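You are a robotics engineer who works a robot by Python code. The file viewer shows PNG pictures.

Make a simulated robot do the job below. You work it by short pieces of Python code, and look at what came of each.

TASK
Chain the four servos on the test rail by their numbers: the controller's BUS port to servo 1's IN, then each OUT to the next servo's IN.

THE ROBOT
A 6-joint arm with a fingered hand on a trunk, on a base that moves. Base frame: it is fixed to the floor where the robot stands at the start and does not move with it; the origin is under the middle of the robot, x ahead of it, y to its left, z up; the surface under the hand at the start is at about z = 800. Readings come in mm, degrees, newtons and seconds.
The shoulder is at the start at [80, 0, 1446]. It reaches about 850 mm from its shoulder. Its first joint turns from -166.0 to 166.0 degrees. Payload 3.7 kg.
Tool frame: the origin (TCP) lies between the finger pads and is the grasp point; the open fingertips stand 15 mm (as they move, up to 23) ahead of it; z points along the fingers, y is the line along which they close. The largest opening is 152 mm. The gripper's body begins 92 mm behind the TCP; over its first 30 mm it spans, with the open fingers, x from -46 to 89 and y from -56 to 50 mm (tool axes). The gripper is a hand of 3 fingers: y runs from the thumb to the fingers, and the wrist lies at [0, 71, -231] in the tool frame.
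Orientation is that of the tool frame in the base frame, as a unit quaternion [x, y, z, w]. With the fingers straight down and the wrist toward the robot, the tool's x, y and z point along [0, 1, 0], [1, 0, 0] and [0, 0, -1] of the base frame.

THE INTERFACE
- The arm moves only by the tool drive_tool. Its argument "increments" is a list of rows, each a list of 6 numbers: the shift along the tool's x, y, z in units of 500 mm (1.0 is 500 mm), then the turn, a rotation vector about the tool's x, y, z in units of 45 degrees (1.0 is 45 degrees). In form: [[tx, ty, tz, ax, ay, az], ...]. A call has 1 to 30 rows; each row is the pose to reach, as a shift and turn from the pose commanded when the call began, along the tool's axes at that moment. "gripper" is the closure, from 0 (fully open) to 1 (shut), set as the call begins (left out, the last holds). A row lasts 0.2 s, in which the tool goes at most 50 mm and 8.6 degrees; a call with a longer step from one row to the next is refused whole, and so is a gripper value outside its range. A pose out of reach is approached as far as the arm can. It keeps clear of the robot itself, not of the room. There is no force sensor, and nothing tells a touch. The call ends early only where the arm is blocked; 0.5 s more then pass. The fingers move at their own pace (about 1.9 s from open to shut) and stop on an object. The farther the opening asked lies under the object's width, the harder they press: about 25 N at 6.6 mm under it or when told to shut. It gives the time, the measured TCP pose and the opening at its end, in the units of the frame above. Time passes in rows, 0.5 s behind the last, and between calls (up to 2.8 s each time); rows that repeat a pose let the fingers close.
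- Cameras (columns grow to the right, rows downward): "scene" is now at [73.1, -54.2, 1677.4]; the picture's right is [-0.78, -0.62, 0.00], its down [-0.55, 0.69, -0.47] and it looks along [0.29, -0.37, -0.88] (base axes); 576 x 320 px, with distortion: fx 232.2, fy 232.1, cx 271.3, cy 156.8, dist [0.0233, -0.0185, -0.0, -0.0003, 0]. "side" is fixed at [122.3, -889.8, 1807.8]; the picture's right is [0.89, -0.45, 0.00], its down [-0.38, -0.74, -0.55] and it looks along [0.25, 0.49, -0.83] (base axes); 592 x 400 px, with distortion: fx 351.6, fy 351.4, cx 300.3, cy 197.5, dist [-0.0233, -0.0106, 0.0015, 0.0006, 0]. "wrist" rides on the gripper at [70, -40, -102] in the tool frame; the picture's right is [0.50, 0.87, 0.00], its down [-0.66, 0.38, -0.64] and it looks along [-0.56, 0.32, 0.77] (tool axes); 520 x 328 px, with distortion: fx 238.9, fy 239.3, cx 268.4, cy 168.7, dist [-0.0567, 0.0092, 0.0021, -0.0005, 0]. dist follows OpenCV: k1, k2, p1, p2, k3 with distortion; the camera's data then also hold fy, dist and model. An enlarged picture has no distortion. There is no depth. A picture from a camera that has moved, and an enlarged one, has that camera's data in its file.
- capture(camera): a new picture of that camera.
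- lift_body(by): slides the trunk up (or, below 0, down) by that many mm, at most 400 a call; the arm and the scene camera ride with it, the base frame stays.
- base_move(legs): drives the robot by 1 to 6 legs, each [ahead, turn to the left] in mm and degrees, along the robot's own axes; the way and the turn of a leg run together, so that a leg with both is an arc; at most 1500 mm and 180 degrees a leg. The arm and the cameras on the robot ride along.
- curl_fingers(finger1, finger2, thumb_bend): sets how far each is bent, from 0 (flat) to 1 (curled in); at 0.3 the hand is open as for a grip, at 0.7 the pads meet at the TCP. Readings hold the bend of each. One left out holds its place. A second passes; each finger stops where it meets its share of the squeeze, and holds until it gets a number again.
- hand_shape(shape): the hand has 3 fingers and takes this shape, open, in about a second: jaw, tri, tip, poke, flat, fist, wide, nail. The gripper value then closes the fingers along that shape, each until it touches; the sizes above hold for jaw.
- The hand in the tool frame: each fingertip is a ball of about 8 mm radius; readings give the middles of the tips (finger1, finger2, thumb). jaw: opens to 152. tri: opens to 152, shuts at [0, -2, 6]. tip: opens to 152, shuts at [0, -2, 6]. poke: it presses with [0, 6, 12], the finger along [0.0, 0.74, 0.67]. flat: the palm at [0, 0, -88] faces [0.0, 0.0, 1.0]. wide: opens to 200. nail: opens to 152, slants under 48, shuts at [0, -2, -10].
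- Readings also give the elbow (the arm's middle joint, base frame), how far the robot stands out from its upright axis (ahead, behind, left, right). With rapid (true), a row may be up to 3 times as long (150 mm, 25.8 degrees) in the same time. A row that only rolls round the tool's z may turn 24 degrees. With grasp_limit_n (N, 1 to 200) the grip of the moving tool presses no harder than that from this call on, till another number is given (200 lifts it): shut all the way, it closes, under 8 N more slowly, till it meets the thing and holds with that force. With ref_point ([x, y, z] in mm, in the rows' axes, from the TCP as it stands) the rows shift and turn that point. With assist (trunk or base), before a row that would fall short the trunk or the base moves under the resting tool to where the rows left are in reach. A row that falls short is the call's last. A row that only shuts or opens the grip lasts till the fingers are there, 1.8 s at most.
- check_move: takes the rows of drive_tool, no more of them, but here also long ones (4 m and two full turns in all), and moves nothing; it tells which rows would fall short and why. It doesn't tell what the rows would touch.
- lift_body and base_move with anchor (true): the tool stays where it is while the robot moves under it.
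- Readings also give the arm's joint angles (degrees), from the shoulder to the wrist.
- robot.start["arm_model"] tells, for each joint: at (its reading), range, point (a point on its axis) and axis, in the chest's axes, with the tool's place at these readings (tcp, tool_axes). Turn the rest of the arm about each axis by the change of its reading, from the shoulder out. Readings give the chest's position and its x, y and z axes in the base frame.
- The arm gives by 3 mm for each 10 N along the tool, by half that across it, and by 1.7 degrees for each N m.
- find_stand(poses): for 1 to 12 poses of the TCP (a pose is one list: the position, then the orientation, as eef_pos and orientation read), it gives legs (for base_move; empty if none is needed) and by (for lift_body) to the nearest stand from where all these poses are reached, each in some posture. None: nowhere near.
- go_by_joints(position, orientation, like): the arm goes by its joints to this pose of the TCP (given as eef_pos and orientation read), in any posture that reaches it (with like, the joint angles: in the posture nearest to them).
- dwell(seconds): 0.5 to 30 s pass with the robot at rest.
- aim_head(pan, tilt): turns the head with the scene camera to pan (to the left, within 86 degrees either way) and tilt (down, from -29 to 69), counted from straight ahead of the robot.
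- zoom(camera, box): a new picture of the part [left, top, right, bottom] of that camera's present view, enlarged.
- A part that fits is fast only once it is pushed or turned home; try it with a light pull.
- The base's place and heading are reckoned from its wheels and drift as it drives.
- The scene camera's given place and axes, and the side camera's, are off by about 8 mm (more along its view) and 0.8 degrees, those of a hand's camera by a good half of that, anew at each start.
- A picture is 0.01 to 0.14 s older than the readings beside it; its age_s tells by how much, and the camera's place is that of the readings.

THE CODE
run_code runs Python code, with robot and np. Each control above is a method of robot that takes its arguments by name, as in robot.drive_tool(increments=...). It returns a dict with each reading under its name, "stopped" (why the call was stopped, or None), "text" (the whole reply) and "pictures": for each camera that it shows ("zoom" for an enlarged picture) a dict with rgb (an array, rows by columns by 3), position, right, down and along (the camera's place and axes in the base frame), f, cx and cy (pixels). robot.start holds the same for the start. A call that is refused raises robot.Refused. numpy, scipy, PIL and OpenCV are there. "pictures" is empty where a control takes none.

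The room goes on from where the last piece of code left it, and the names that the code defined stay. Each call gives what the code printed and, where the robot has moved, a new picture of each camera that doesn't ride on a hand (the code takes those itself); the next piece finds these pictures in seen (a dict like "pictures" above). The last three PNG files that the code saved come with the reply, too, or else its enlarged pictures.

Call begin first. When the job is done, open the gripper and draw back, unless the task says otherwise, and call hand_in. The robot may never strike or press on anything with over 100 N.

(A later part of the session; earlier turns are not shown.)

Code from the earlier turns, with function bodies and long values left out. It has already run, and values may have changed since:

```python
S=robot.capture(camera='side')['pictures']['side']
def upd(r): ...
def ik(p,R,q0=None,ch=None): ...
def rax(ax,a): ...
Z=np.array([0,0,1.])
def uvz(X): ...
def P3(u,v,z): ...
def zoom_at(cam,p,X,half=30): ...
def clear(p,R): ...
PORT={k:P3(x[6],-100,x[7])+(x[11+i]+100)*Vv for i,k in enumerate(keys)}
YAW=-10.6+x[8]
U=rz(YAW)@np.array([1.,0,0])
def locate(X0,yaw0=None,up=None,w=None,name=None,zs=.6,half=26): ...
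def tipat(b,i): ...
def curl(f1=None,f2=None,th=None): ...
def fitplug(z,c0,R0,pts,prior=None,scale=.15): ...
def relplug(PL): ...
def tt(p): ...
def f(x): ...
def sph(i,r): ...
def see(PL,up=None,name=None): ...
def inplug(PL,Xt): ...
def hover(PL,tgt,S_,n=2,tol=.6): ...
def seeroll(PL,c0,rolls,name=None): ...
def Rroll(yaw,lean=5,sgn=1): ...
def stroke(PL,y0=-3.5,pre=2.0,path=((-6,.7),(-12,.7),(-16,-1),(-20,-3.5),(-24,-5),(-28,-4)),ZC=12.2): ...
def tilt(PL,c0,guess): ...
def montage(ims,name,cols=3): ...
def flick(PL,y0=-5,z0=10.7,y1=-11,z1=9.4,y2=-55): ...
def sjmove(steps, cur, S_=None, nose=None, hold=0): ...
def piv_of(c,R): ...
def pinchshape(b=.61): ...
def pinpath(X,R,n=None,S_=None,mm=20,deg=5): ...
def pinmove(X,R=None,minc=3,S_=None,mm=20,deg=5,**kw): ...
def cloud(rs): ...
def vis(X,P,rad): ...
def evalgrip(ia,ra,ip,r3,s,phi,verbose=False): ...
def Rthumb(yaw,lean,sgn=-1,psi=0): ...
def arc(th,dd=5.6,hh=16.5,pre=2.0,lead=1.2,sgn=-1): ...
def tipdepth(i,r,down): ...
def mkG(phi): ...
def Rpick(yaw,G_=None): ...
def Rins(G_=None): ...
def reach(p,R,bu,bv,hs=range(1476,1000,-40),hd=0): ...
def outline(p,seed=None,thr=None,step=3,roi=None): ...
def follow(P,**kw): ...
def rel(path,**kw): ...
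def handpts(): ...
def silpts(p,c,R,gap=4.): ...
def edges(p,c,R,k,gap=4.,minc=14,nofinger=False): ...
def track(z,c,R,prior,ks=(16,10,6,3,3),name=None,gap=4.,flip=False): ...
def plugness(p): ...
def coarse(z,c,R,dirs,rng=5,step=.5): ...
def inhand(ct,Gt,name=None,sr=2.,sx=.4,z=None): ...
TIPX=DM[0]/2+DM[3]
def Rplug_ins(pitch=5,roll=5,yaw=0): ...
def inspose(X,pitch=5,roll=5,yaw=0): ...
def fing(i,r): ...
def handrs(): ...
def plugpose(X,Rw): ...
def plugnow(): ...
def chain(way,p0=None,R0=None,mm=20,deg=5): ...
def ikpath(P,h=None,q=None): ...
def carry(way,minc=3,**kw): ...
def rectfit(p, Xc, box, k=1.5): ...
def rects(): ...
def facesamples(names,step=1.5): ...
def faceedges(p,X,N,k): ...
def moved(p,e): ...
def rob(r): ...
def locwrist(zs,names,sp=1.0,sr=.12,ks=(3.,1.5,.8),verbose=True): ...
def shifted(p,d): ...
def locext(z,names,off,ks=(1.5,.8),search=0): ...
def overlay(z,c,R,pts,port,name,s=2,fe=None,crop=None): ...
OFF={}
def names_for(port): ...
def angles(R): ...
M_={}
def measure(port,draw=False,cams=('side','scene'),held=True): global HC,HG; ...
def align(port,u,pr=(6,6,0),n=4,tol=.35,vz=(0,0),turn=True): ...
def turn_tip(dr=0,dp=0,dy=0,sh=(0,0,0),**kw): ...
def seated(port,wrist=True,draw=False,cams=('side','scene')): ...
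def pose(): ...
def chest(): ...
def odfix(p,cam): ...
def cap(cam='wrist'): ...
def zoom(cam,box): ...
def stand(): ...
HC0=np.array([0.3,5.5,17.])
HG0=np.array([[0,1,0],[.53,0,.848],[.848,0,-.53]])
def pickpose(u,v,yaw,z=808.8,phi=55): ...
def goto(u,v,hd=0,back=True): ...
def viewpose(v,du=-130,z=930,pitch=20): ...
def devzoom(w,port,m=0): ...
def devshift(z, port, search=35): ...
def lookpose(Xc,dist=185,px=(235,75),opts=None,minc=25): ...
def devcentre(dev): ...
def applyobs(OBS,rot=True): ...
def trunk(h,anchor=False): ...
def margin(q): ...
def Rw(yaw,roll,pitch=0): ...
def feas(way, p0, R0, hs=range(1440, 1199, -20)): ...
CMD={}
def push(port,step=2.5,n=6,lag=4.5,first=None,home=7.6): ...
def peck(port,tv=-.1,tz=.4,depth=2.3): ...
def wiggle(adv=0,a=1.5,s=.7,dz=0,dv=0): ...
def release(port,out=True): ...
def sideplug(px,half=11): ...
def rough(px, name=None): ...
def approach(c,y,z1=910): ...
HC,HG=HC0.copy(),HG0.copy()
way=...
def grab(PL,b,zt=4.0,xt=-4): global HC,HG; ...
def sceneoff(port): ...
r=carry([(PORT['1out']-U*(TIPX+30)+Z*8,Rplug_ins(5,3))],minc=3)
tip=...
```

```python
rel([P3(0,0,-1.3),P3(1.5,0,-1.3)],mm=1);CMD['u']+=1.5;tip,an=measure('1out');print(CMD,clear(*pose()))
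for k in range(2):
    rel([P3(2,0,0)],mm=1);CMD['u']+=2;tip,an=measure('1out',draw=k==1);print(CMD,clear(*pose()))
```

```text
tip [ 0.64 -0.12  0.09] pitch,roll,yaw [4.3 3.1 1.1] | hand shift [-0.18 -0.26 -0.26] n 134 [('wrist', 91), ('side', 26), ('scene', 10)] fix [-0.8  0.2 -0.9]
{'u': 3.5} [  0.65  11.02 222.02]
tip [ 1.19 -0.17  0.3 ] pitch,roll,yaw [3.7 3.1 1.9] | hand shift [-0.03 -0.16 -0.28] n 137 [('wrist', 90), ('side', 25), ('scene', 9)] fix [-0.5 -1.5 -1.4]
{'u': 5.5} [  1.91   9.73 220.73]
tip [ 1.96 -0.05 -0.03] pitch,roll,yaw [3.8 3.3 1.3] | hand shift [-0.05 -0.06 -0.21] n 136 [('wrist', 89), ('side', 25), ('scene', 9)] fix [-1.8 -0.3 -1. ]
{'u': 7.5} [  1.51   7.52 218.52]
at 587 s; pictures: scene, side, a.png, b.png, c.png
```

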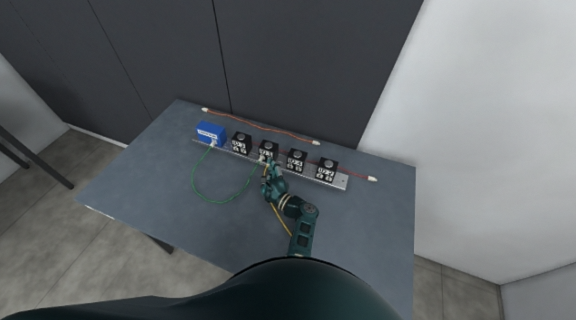

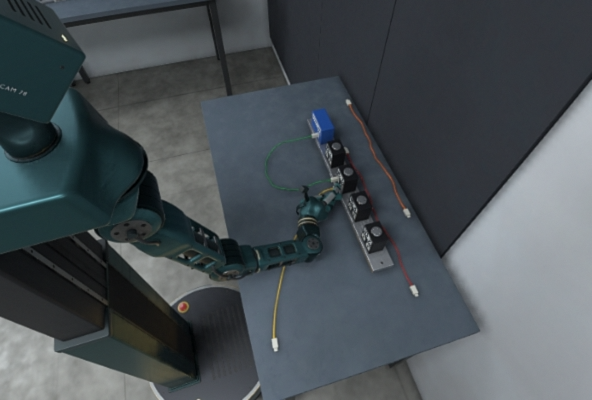

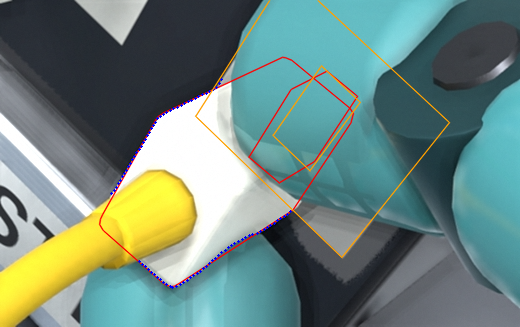

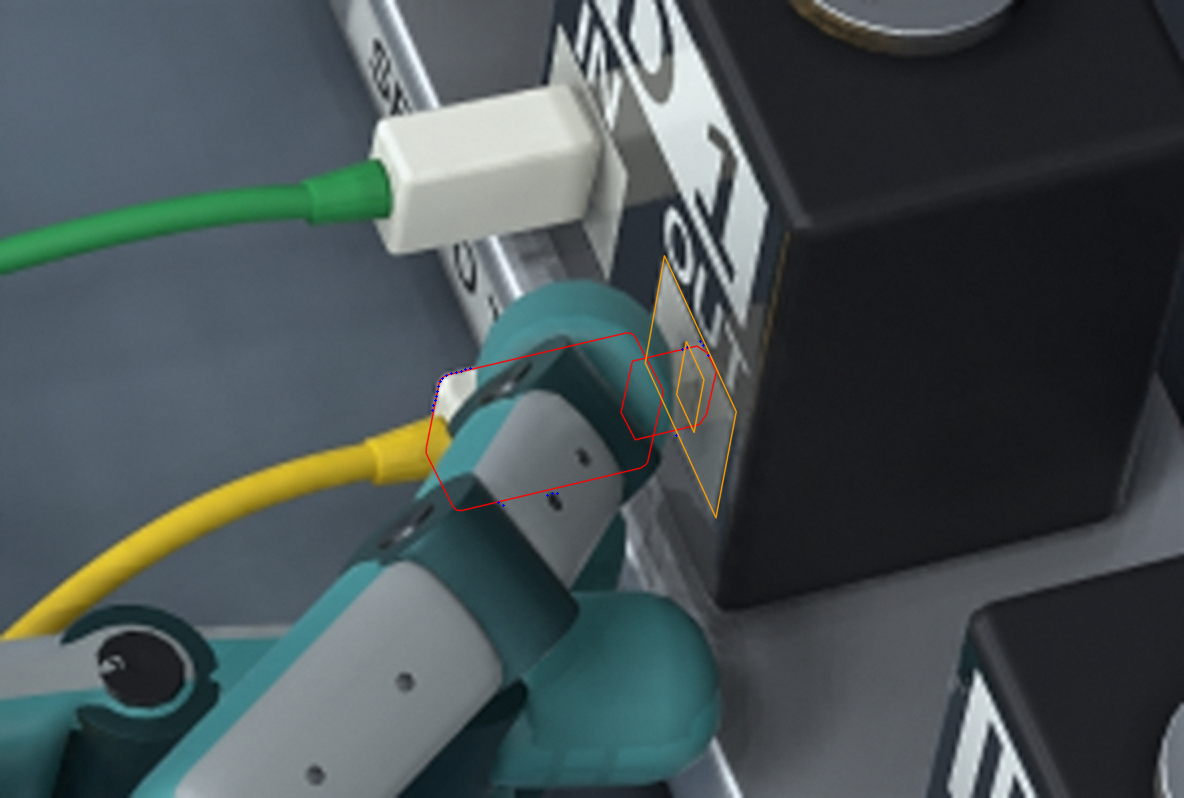

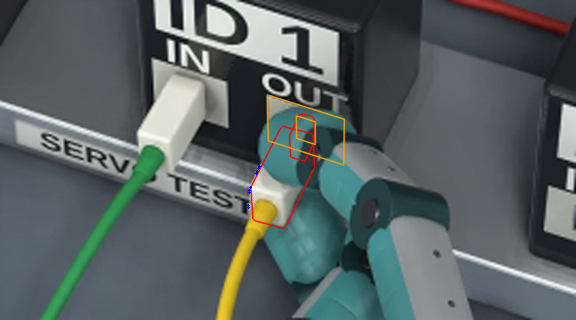

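```python
def drivehome(port,n=8,maxlag=11):
    last=M_['tip'][0];h0=HC.copy()
    for k in range(n):
        an=angles(M_['R']);cl=clear(*pose())
        dp=-np.clip(an[0]-2,-1,1)*.7;dr=np.clip(an[1]-2,-1,1)*.7;dy=-np.clip(an[2]+.5,-2,2)*.7
        if cl[0]<-1.5: dp=max(dp,0);dr=min(dr,0)
        turn_tip(dr,dp,dy,sh=(1.8,0,0));CMD['u']+=1.8;tip,an=measure(port);print('   ',round(CMD['u'],1),clear(*pose()))
        if (tip[0]>7.0 and tip[0]-last<.2) or CMD['u']-tip[0]>maxlag: break
        last=tip[0]
    return tip
tip=drivehome('1out');measure('1out',draw=True)
```

```text
tip [ 2.48  0.13 -0.64] pitch,roll,yaw [3.  2.8 2.3] | hand shift [-0.16 -0.35 -0.49] n 141 [('wrist', 88), ('side', 29), ('scene', 9)] fix [-0.9  0.2 -1.4]
    9.3 [ -0.37   7.18 218.18]
tip [ 2.72  0.25 -1.43] pitch,roll,yaw [1.9 2.2 2.1] | hand shift [-0.45 -0.13 -0.14] n 148 [('wrist', 86), ('side', 27), ('scene', 11)] fix [-1.1 -0.5 -1.7]
    11.1 [ -2.11   6.99 217.99]
tip [ 3.26  0.29 -1.33] pitch,roll,yaw [-0.2  2.4  0.6] | hand shift [-0.11 -0.1  -0.48] n 149 [('wrist', 89), ('side', 28), ('scene', 11)] fix [-0.3 -0.4 -0.5]
    12.9 [ -3.1    7.08 218.08]
tip [ 6.03 -0.05 -0.18] pitch,roll,yaw [-2.9  1.9 -2.4] | hand shift [0.16 0.39 0.47] n 147 [('wrist', 84), ('side', 30), ('scene', 10)] fix [-0.6 -0.4 -1.7]
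    14.7 [ -1.72   4.35 215.35]
tip [ 6.75 -0.06 -0.32] pitch,roll,yaw [ 0.3  1.6 -0.1] | hand shift [-0.04 -0.41 -0.78] n 144 [('wrist', 83), ('side', 33), ('scene', 13)] fix [-0.5  0.1 -0.6]
    16.5 [ -1.43   3.04 214.04]
tip [ 7.11 -0.21  0.26] pitch,roll,yaw [ 0.9  1.9 -0.4] | hand shift [ 0.02 -0.26 -0.92] n 142 [('wrist', 85), ('side', 26), ('scene', 14)] fix [-0.5 -1.  -0.5]
    18.3 [  0.1    1.32 212.32]
tip [ 7.05 -0.21  0.19] pitch,roll,yaw [ 1.2  1.8 -0.4] | hand shift [-0.01 -0.02 -0.03] n 142 [('wrist', 84), ('side', 27), ('scene', 13)] fix [-0.6 -1.  -0.4]
at 592 s; pictures: scene, side, a.png, b.png, c.png
```

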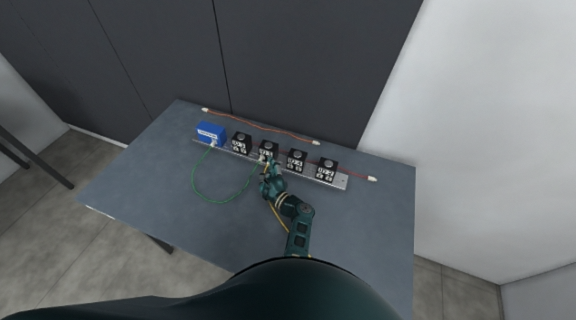

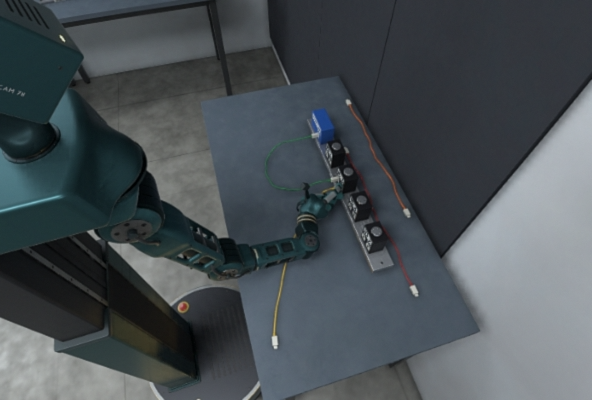

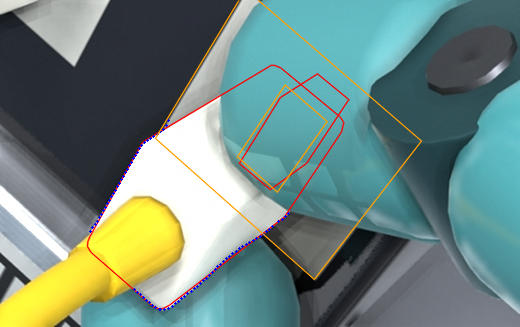

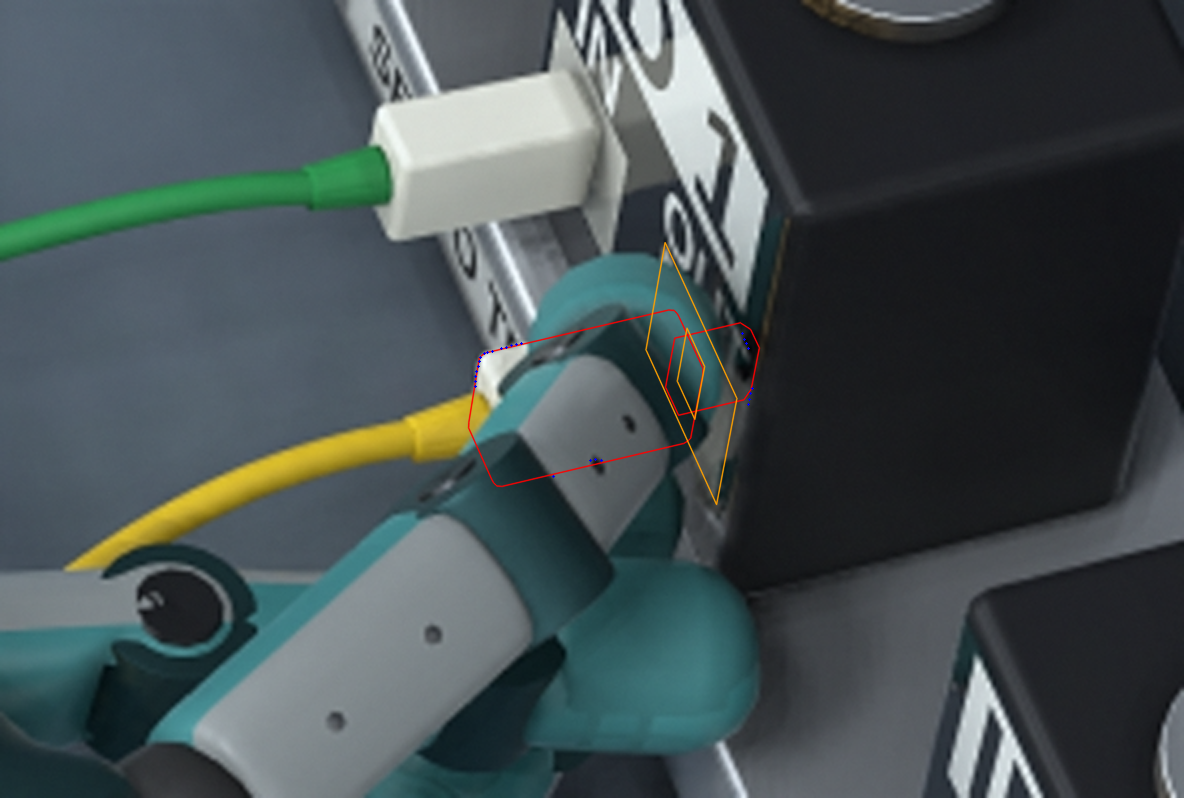

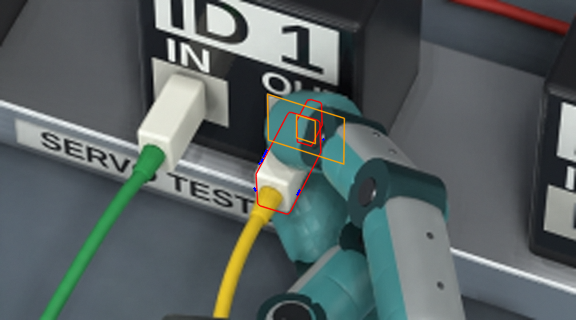

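```python
rel([P3(1.5,0,0)],mm=1);CMD['u']+=1.5;tip,an=measure('1out')
def pulltest(port,n=4):
    for k in range(n):
        rel([P3(-2.7,0,0)],mm=1.5);CMD['u']-=2.7;tip,an=measure(port)
pulltest('1out');print(CMD)
```

```text
tip [ 7.08 -0.17  0.38] pitch,roll,yaw [ 0.7  2.2 -0.3] | hand shift [-0.24 -0.39 -0.8 ] n 141 [('wrist', 87), ('side', 26), ('scene', 17)] fix [-0.2 -0.2 -1. ]
tip [ 7.1  -0.18  0.31] pitch,roll,yaw [ 1.   2.2 -0.2] | hand shift [0.03 0.18 0.48] n 142 [('wrist', 86), ('side', 27), ('scene', 14)] fix [-0.9 -0.5 -1.4]
tip [ 7.09 -0.3   0.43] pitch,roll,yaw [ 0.8  1.9 -0.4] | hand shift [0.14 0.15 0.46] n 143 [('wrist', 84), ('side', 25), ('scene', 15)] fix [-0.6 -1.1 -1.2]
tip [ 7.11 -0.28  0.2 ] pitch,roll,yaw [ 1.2  2.  -0.3] | hand shift [-0.11  0.08  0.59] n 143 [('wrist', 82), ('side', 24), ('scene', 16)] fix [-0.5 -0.4 -0.7]
tip [ 7.06 -0.25 -0.37] pitch,roll,yaw [ 2.5  2.1 -0.6] | hand shift [0.07 0.66 0.65] n 142 [('wrist', 83), ('side', 34), ('scene', 14)] fix [-1.1 -0.9 -1.2]
{'u': 9.000000000000007}
at 597 s; pictures: scene, side, 1788_zoom.png, 1789_zoom.png, 1791_zoom.png
```

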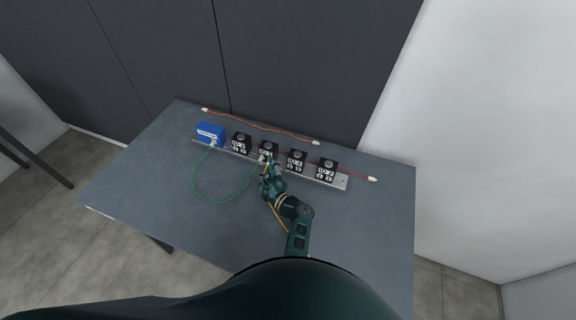

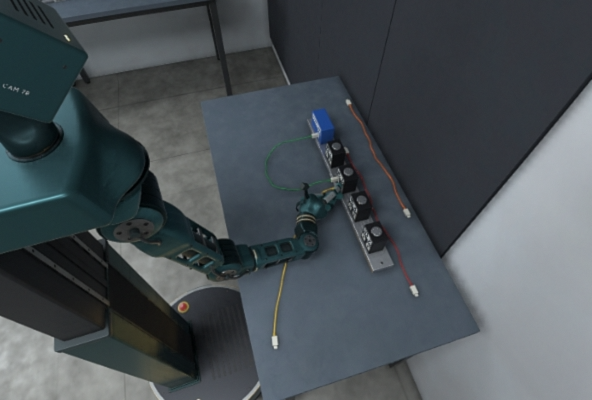

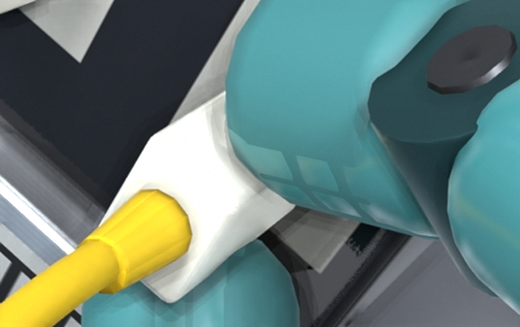

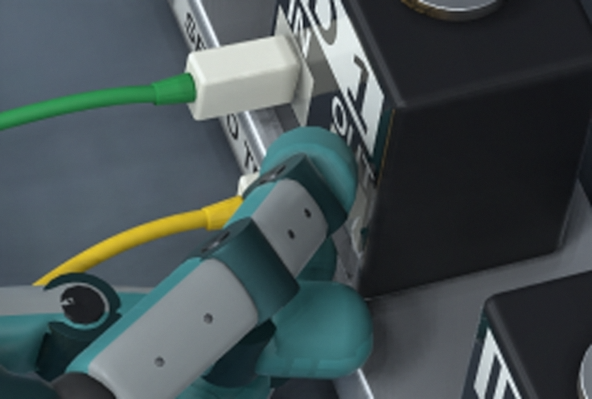

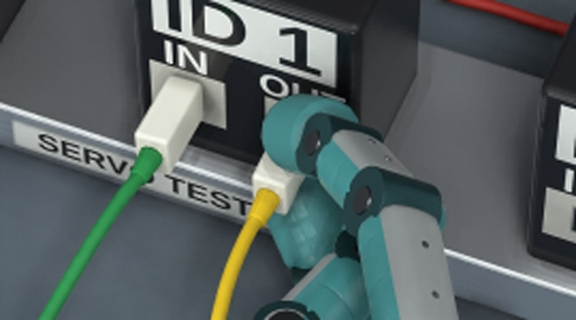

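```python
def release(port,out=True):
    r=rel([P3(2,-.6,0),P3(1,-.6,0.)],mm=1.5)
    r=curl(.61,.635);r=upd(robot.dwell(seconds=.5));print(r['fingertips'])
    dR=rax(U,-3)
    r=rel([(P3(-2,-5,-.3),dR),(P3(-6,-16,.5),dR),(P3(-22,-28,8),dR),(P3(-45,-35,35),dR)],mm=6)
release('1out');sceneoff('1out');seated('1out',draw=True)
c,y,up=rough((275.5,342))
```

```text
[[22.5, 12.6, 9.0], [-17.1, 10.1, 8.1], [0.5, 36.2, -11.9]]
cams [-0.0026, -0.0068] 205 [-0.0114, 0.0017] 200
1out seated tip [ 7.29  0.41 -0.62] pitch,roll,yaw [1.8 4.1 0.4] [('wrist', 45), ('side', 78), ('scene', 46)]
rough [ 277.91 -647.73  804.78] -99.8 flat 0.05
at 603 s; pictures: scene, side, a.png, b.png, c.png
```

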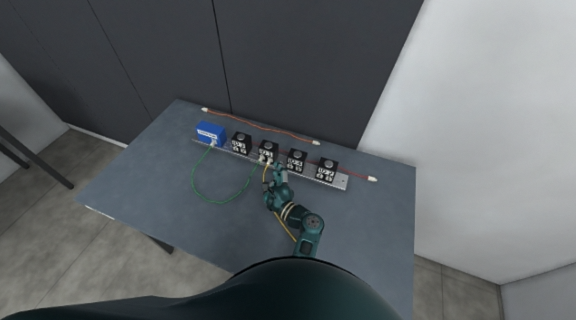

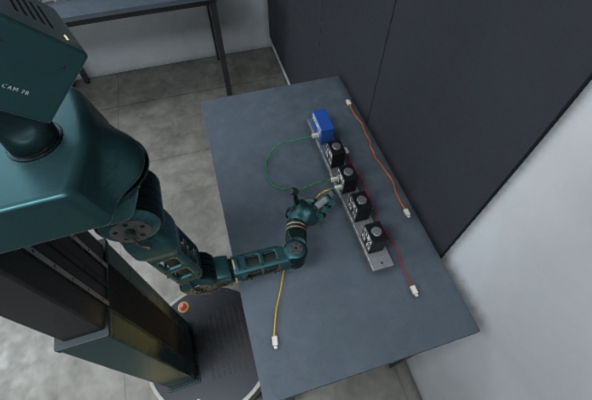

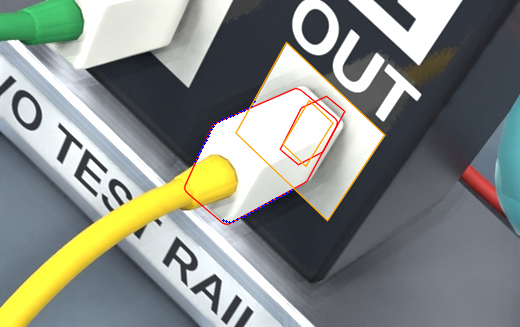

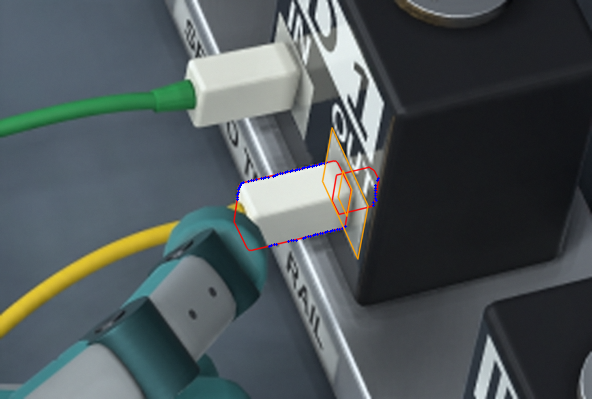

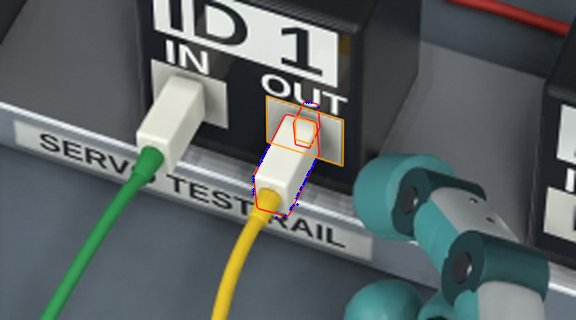

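```python
r=rel([P3(-30,-10,40)],mm=20);r=trunk(1420)
r=curl(.6,.6);r=curl(.612,.612);print(r['fingertips'])
for z_ in(900,870,845,809): print(ik(*pickpose(c[0],c[1],y,z=z_)))
HC,HG=HC0.copy(),HG0.copy();pv=uvz(PORT['2in'])[1];c0=P3(*c)
way=[(c0+Z*40,Rw(y,0)),(P3(380,-600,870),Rw(-75,0,5)),(P3(470,-530,890),Rw(-35,25,10)),(P3(530,pv,890),Rplug_ins(7,4)),(PORT['2in']-U*(TIPX+18),Rplug_ins(3,3)),(PORT['2in']-U*(TIPX-9),Rplug_ins(3,0,8))]
o=feas(way,c0,Rw(y,0))
```

```text
[[22.1, 12.8, 6.7], [-22.1, 12.6, 5.5], [0.5, 36.2, -11.9]]
(array([  6.56, -15.13,   0.  , 114.13, -15.19, -99.97,  92.4 ]), 4.175437338447604e-13)
(array([  6.56, -14.97,   0.  , 107.49, -14.98, -93.71,  94.09]), 1.780451034007009e-13)
(array([  6.56, -14.4 ,   0.  , 101.56, -14.96, -88.53,  95.48]), 2.1106587304970875e-13)
(array([  6.56, -12.9 ,   0.  ,  92.26, -15.14, -81.  ,  97.51]), 4.718742617500294e-13)
[ 278. -648.  845.] (1320, 1440, 7) [ 48.2 224.4 435.1]
[ 380. -600.  870.] (1340, 1440, 6) [ 56.7 179.1 389.8]
[ 470. -530.  890.] (1340, 1440, 6) [ 76.2 132.2 342.5]
[ 530. -442.  890.] (1280, 1440, 9) [ 37.4  82.5 292.1]
[ 580. -442.  844.] (1200, 1360, 9) [-12.5  32.5 243.5]
[ 607. -442.  844.] (1200, 1300, 6) [-15.2   3.8 214.8]
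at 608 s; pictures: scene, side
```

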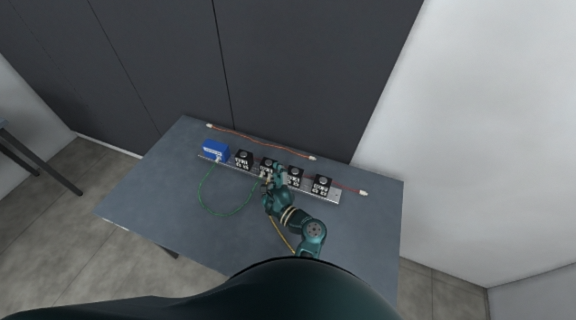

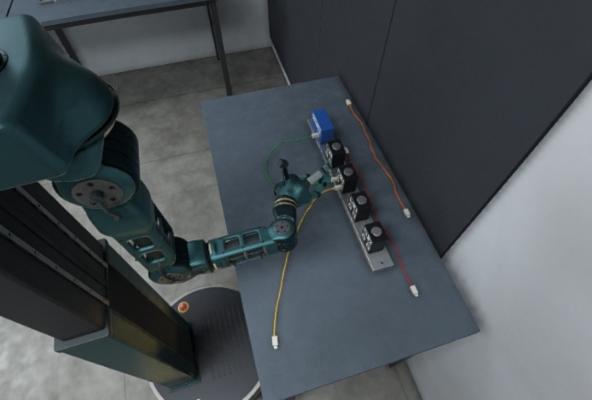

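```python
PL,b=approach(c,y,z1=900);print(b,PL['yaw']-YAW)
```

```text
plug [ 280.43 -651.61  804.09] yaw(table) -100.2 flat cost [(np.float64(0.659), False)] 98
[ 281.69 -649.57  804.91] -99.508494381947 0.3471523225868625
hover [-2.92 -0.05  8.74] 0.4
[-3.04  0.02  8.78] -99.38943684174232
at 617 s; pictures: scene, side, a.png, b.png
```

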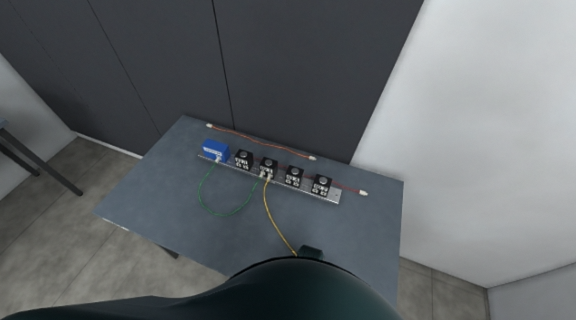

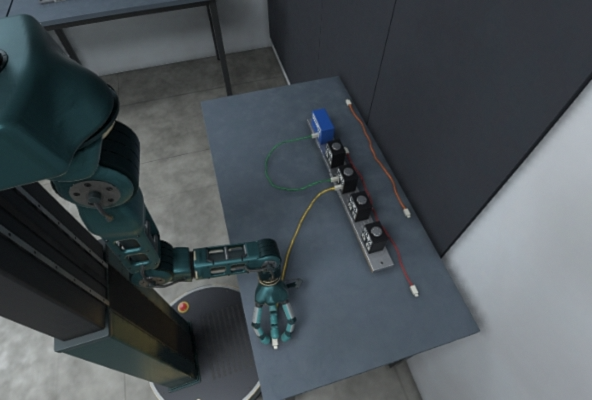

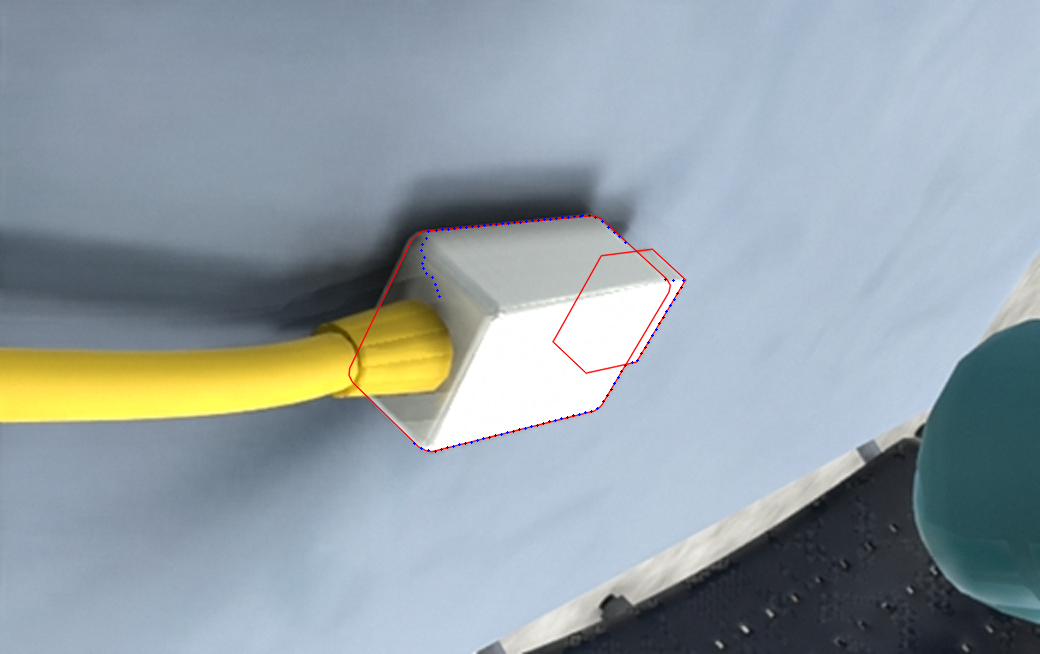

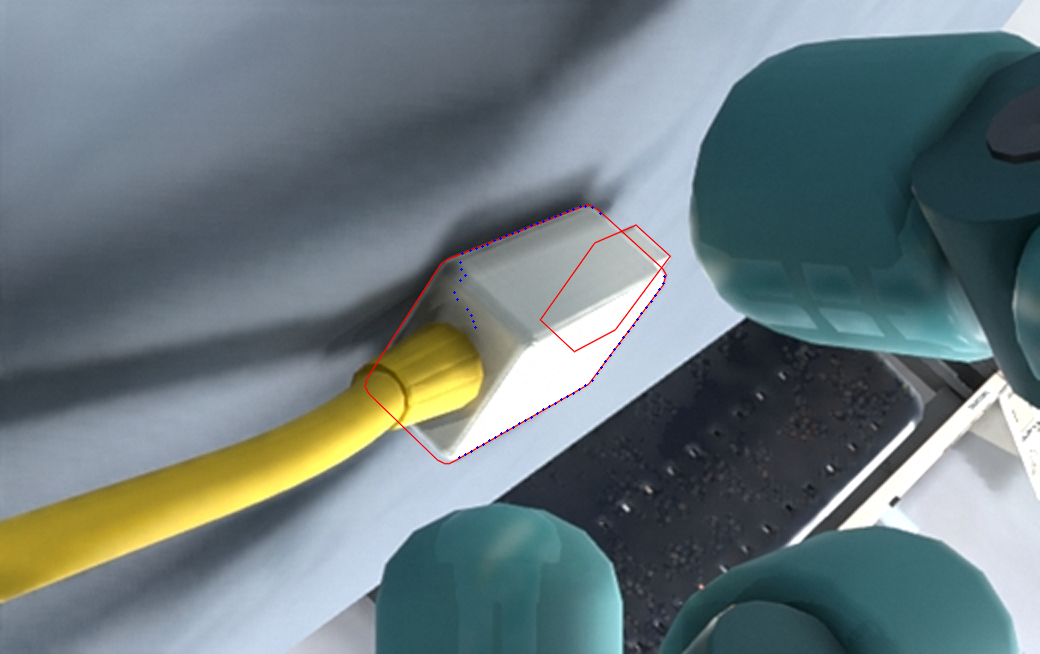

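```python
PL=grab(PL,b)
```

```text
before closing [-3.41 -1.18  4.  ] 0.78 -99.9
[[12.9, 8.1, 8.7], [-12.7, 7.8, 9.3], [0.5, 36.2, -11.9]] [0.65, 0.65, 0.78]
[[11.7, 6.7, 9.5], [-12.7, 7.8, 9.3], [0.5, 36.2, -11.9]] [0.65, 0.65, 0.78]
at 620 s; pictures: scene, side, a.png
```

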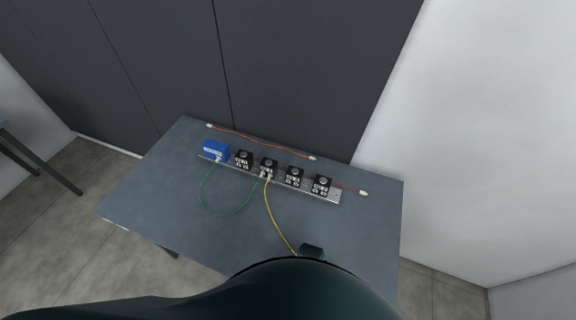

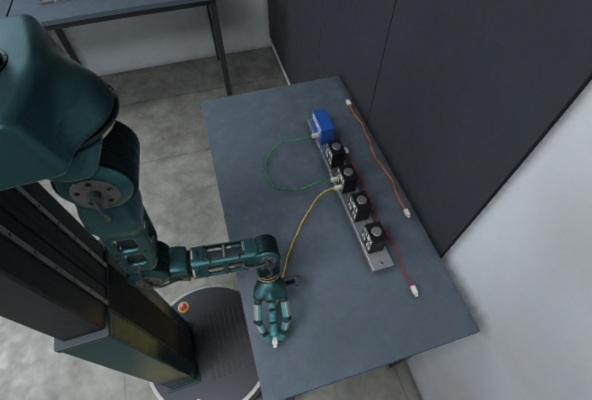

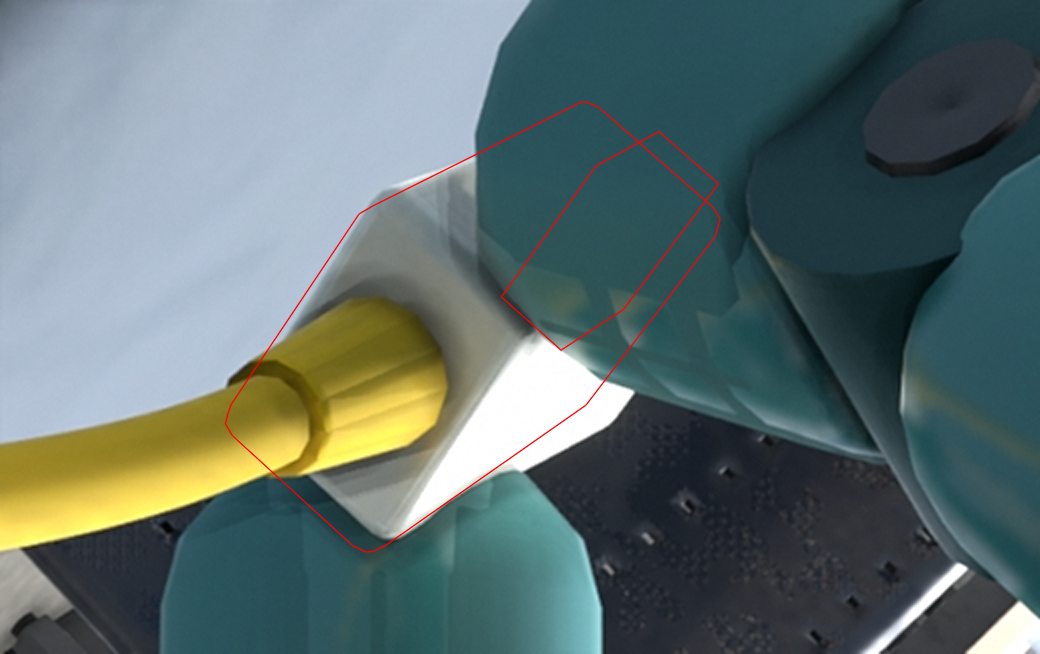

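```python
way[0]=(PL['c']+Z*40+P3(8,10,0),Rw(PL['yaw']-YAW,0))
r=carry(way[:4],minc=10);print(r['fingertips'])
r=trunk(1295,True)
r=carry([(PORT['2in']-U*(TIPX+30)+Z*8,Rplug_ins(5,3))],minc=3);print(r['fingertips'],clear(*pose()))
r=upd(robot.aim_head(pan=5,tilt=50))
sceneoff('2in')
for k in range(3): measure('2in',draw=k==2)
```

```text
[[11.7, 6.7, 9.5], [-13.4, 7.9, 10.0], [0.5, 36.2, -11.9]]
[[11.7, 6.7, 9.5], [-13.4, 7.9, 10.0], [0.5, 36.2, -11.9]] [  6.93  42.64 253.64]
cams [-0.0029, -0.0066] 302 [-0.0132, 0.0032] 302
tip [-26.13   0.02   3.08] pitch,roll,yaw [ 3.7  6.8 -2.9] | hand shift [-1.3   1.51  3.47] n 92 [('wrist', 73), ('side', 68), ('scene', 25)] fix [-0.6  0.9 -0.9]
tip [-26.02   0.14   2.83] pitch,roll,yaw [ 3.7  7.1 -2.8] | hand shift [-0.32  0.13  0.47] n 93 [('wrist', 71), ('side', 69), ('scene', 26)] fix [-0.9  0.9 -0.8]
tip [-25.98   0.19   2.71] pitch,roll,yaw [ 4.   7.1 -2.7] | hand shift [ 0.02 -0.05 -0.09] n 93 [('wrist', 71), ('side', 69), ('scene', 24)] fix [-0.7  0.9 -0.9]
at 632 s; pictures: scene, side, a.png, b.png, c.png
```

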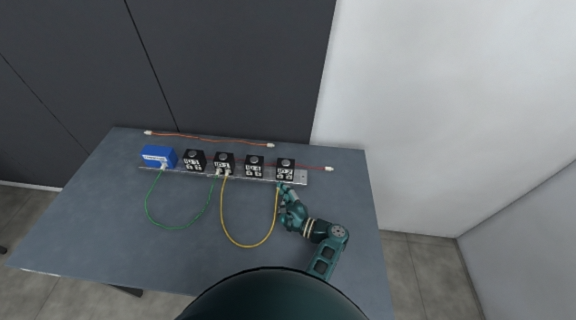

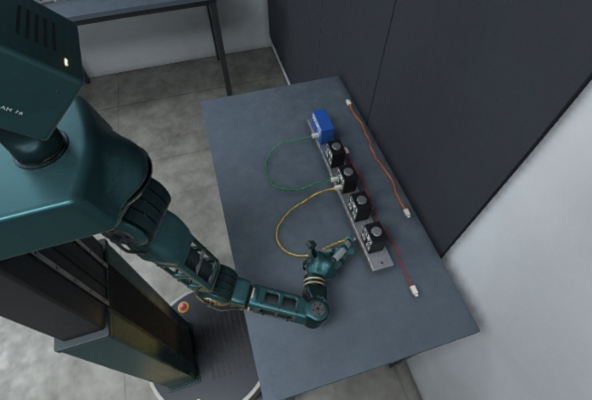

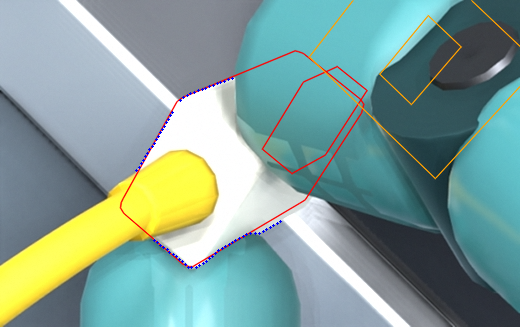

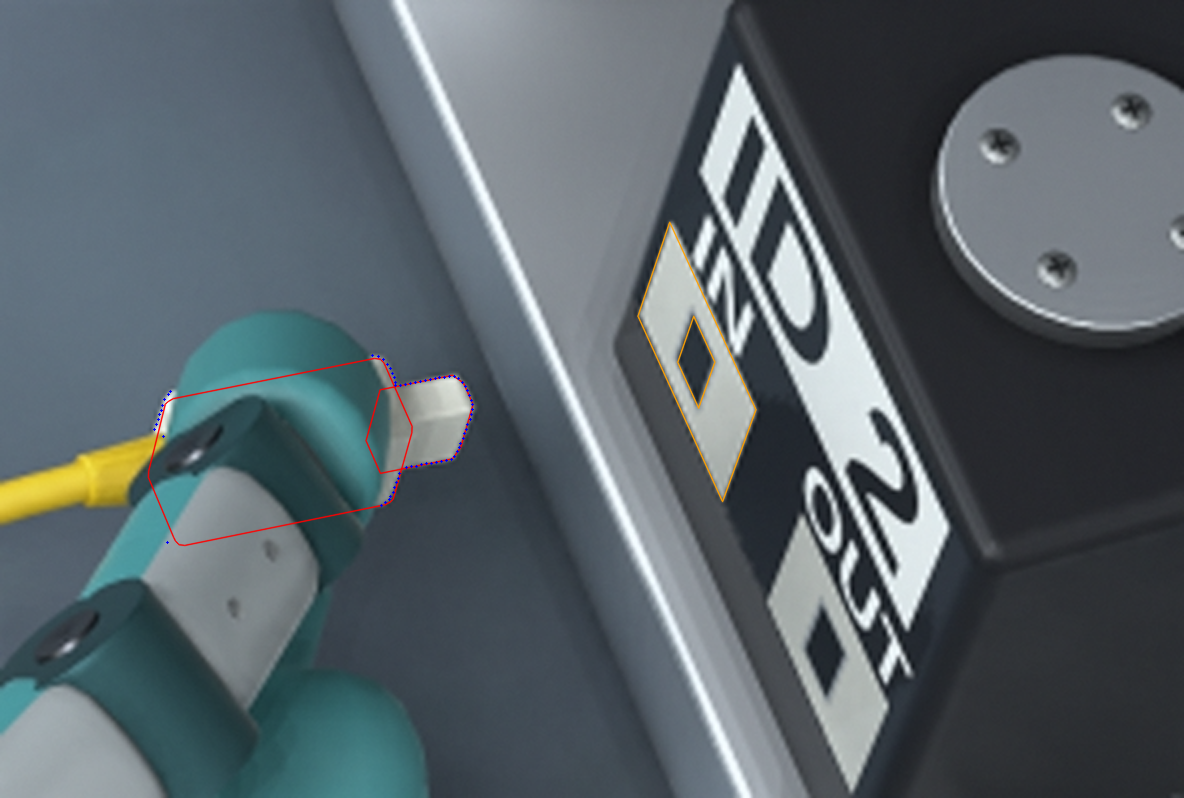

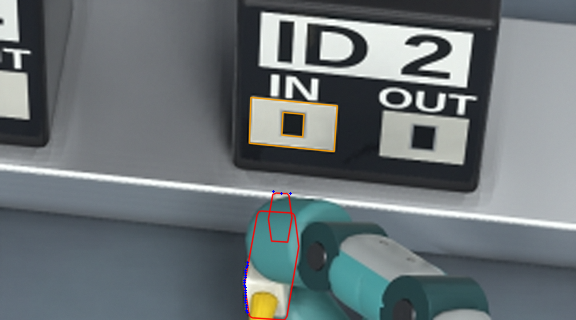

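```python
tip=align('2in',-12,pr=(4,4,0),n=1,vz=(-.2,1.5))
for k in range(2): measure('2in')
for pr in[(2,3),(3,3),(4,3),(4,4)]: print(pr,clear(*inspose(PORT['2in']+Z*.4,*pr)))
tip=align('2in',-2.5,pr=(4,3.5,0),n=3,tol=.4,vz=(-.2,.4))
print(clear(*pose()),HC);measure('2in',draw=True)
```

```text
tip [-25.97   0.21   2.67] pitch,roll,yaw [ 4.2  7.2 -2.6] | hand shift [ 0.06 -0.05 -0.13] n 92 [('wrist', 72), ('side', 68), ('scene', 24)] fix [-0.6  0.9 -0.9]
tip [-12.69  -0.37   2.17] pitch,roll,yaw [ 4.1  4.7 -0.9] | hand shift [ 0.37 -0.05 -0.65] n 81 [('wrist', 82), ('side', 38), ('scene', 39)] fix [-0.4  1.  -1.1]
tip [-12.69  -0.38   2.17] pitch,roll,yaw [ 4.1  4.7 -0.8] | hand shift [-0.    0.    0.02] n 81 [('wrist', 82), ('side', 37), ('scene', 39)] fix [-0.4  1.  -1.1]
tip [-12.7   -0.4    2.22] pitch,roll,yaw [ 4.   4.9 -0.8] | hand shift [ 0.04 -0.02 -0.06] n 80 [('wrist', 81), ('side', 37), ('scene', 38)] fix [-0.4  1.  -1.1]
(2, 3) [ -3.97  17.31 228.31]
(3, 3) [ -2.9   17.05 228.05]
(4, 3) [ -1.82  16.77 227.77]
(4, 4) [ -1.02  16.77 227.77]
tip [-12.7   -0.39   2.2 ] pitch,roll,yaw [ 4.   4.8 -0.9] | hand shift [-0.03  0.01  0.04] n 81 [('wrist', 81), ('side', 35), ('scene', 39)] fix [-0.4  1.  -1.1]
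tip [-2.89 -1.19  0.16] pitch,roll,yaw [5.1 2.8 0.2] | hand shift [ 0.19 -0.17 -0.5 ] n 78 [('wrist', 83), ('side', 51), ('scene', 39)] fix [ 0.7  0.9 -1.2]
tip [-2.59 -0.   -0.47] pitch,roll,yaw [4.1 3.1 0.1] | hand shift [-0.01  0.01 -0.  ] n 79 [('wrist', 84), ('side', 53), ('scene', 39)] fix [ 0.4  1.2 -1.2]
tip [-1.69 -0.11  0.58] pitch,roll,yaw [ 4.1  2.9 -0. ] | hand shift [ 0.21 -0.09 -0.34] n 78 [('wrist', 84), ('side', 52), ('scene', 38)] fix [ 0.5 -0.1 -1.5]
[ -0.41  18.27 229.27] [-0.46  6.72 19.23]
tip [-1.71 -0.14  0.63] pitch,roll,yaw [ 4.   2.9 -0.1] | hand shift [-0.05  0.05  0.11] n 79 [('wrist', 84), ('side', 52), ('scene', 39)] fix [ 0.4 -0.1 -1.5]
at 635 s; pictures: scene, side, a.png, b.png, c.png
```

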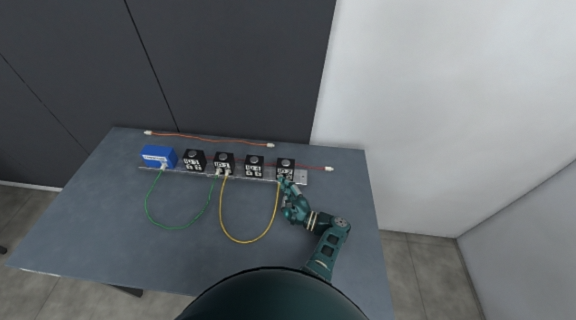

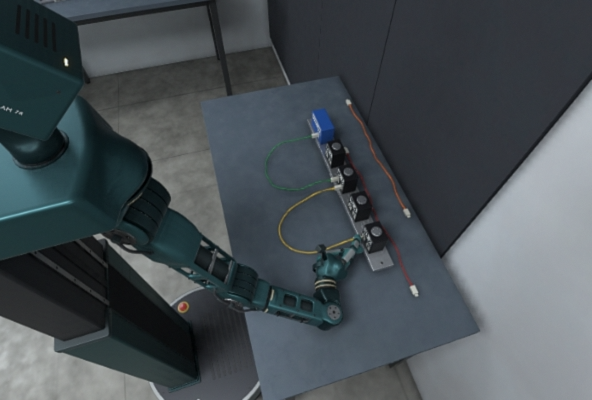

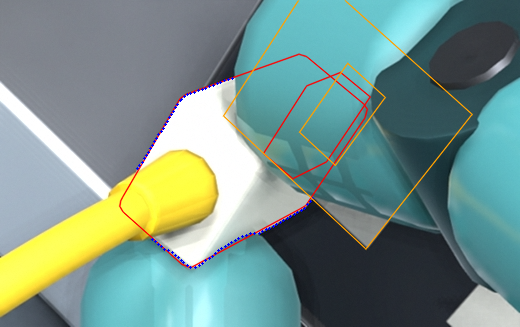

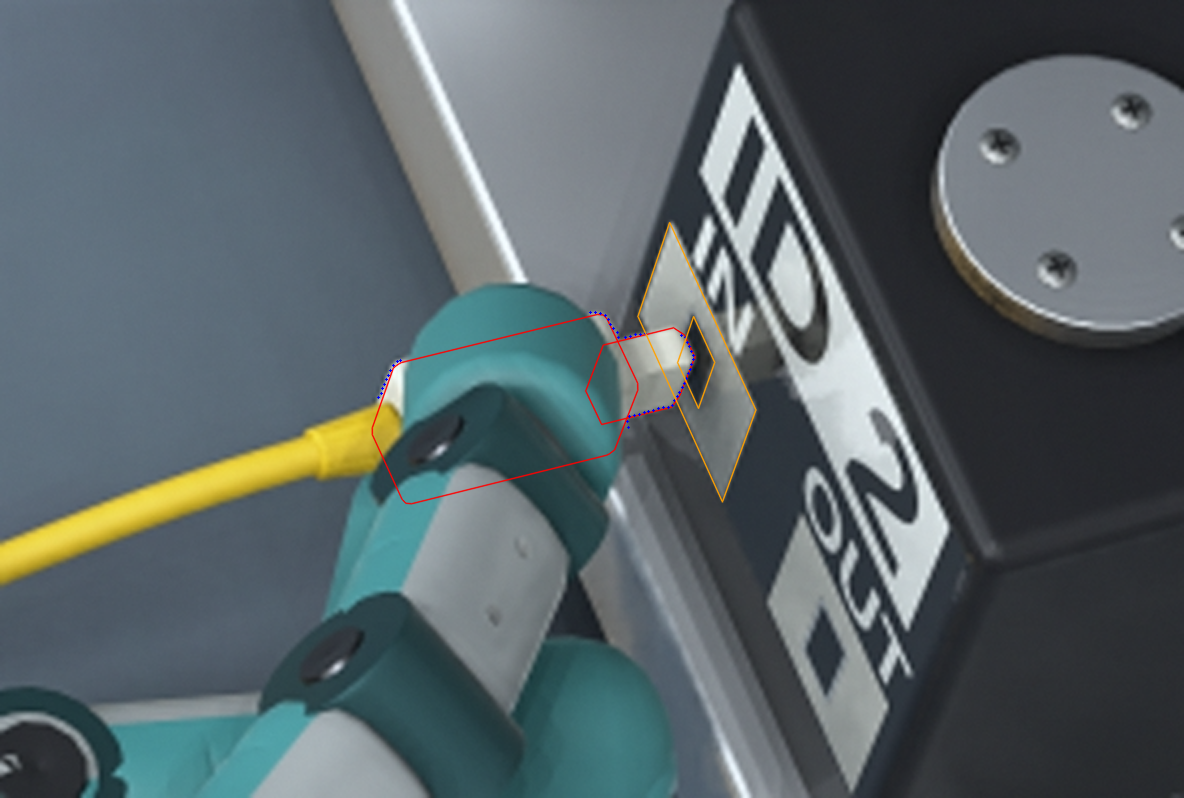

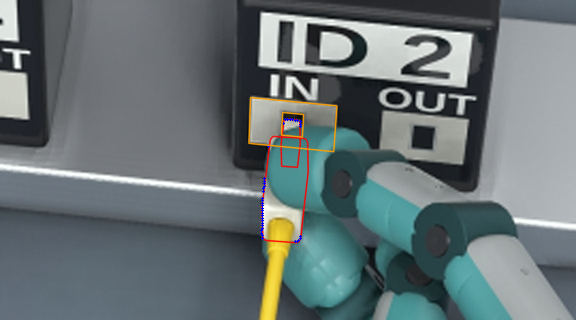

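```python
tip=peck('2in',tv=-.2,tz=.3,depth=2.0)
for k in range(2):
    rel([P3(1.8,0,0)],mm=1);CMD['u']+=1.8;tip,an=measure('2in',draw=k==1);print(CMD,clear(*pose()))
```

```text
tip [ 0.02 -0.06 -0.63] pitch,roll,yaw [4.3 2.8 1.1] | hand shift [-0.04 -0.28 -0.19] n 80 [('wrist', 83), ('side', 42), ('scene', 38)] fix [-0.1  0.8 -0.3]
tip [ 0.87  0.08 -1.47] pitch,roll,yaw [6.8 2.7 0.8] | hand shift [-0.11 -0.25 -0.62] n 79 [('wrist', 84), ('side', 30), ('scene', 36)] fix [ 0.5  0.5 -1.3]
{'u': 3.8} [ -1.46  14.55 225.55]
tip [ 1.04  0.35 -1.39] pitch,roll,yaw [7.7 2.9 0.1] | hand shift [-0.08 -0.05 -0.28] n 79 [('wrist', 83), ('side', 25), ('scene', 29)] fix [-0.4  1.1 -1. ]
{'u': 5.6} [ -0.66  13.55 224.55]
at 638 s; pictures: scene, side, a.png, b.png, c.png
```

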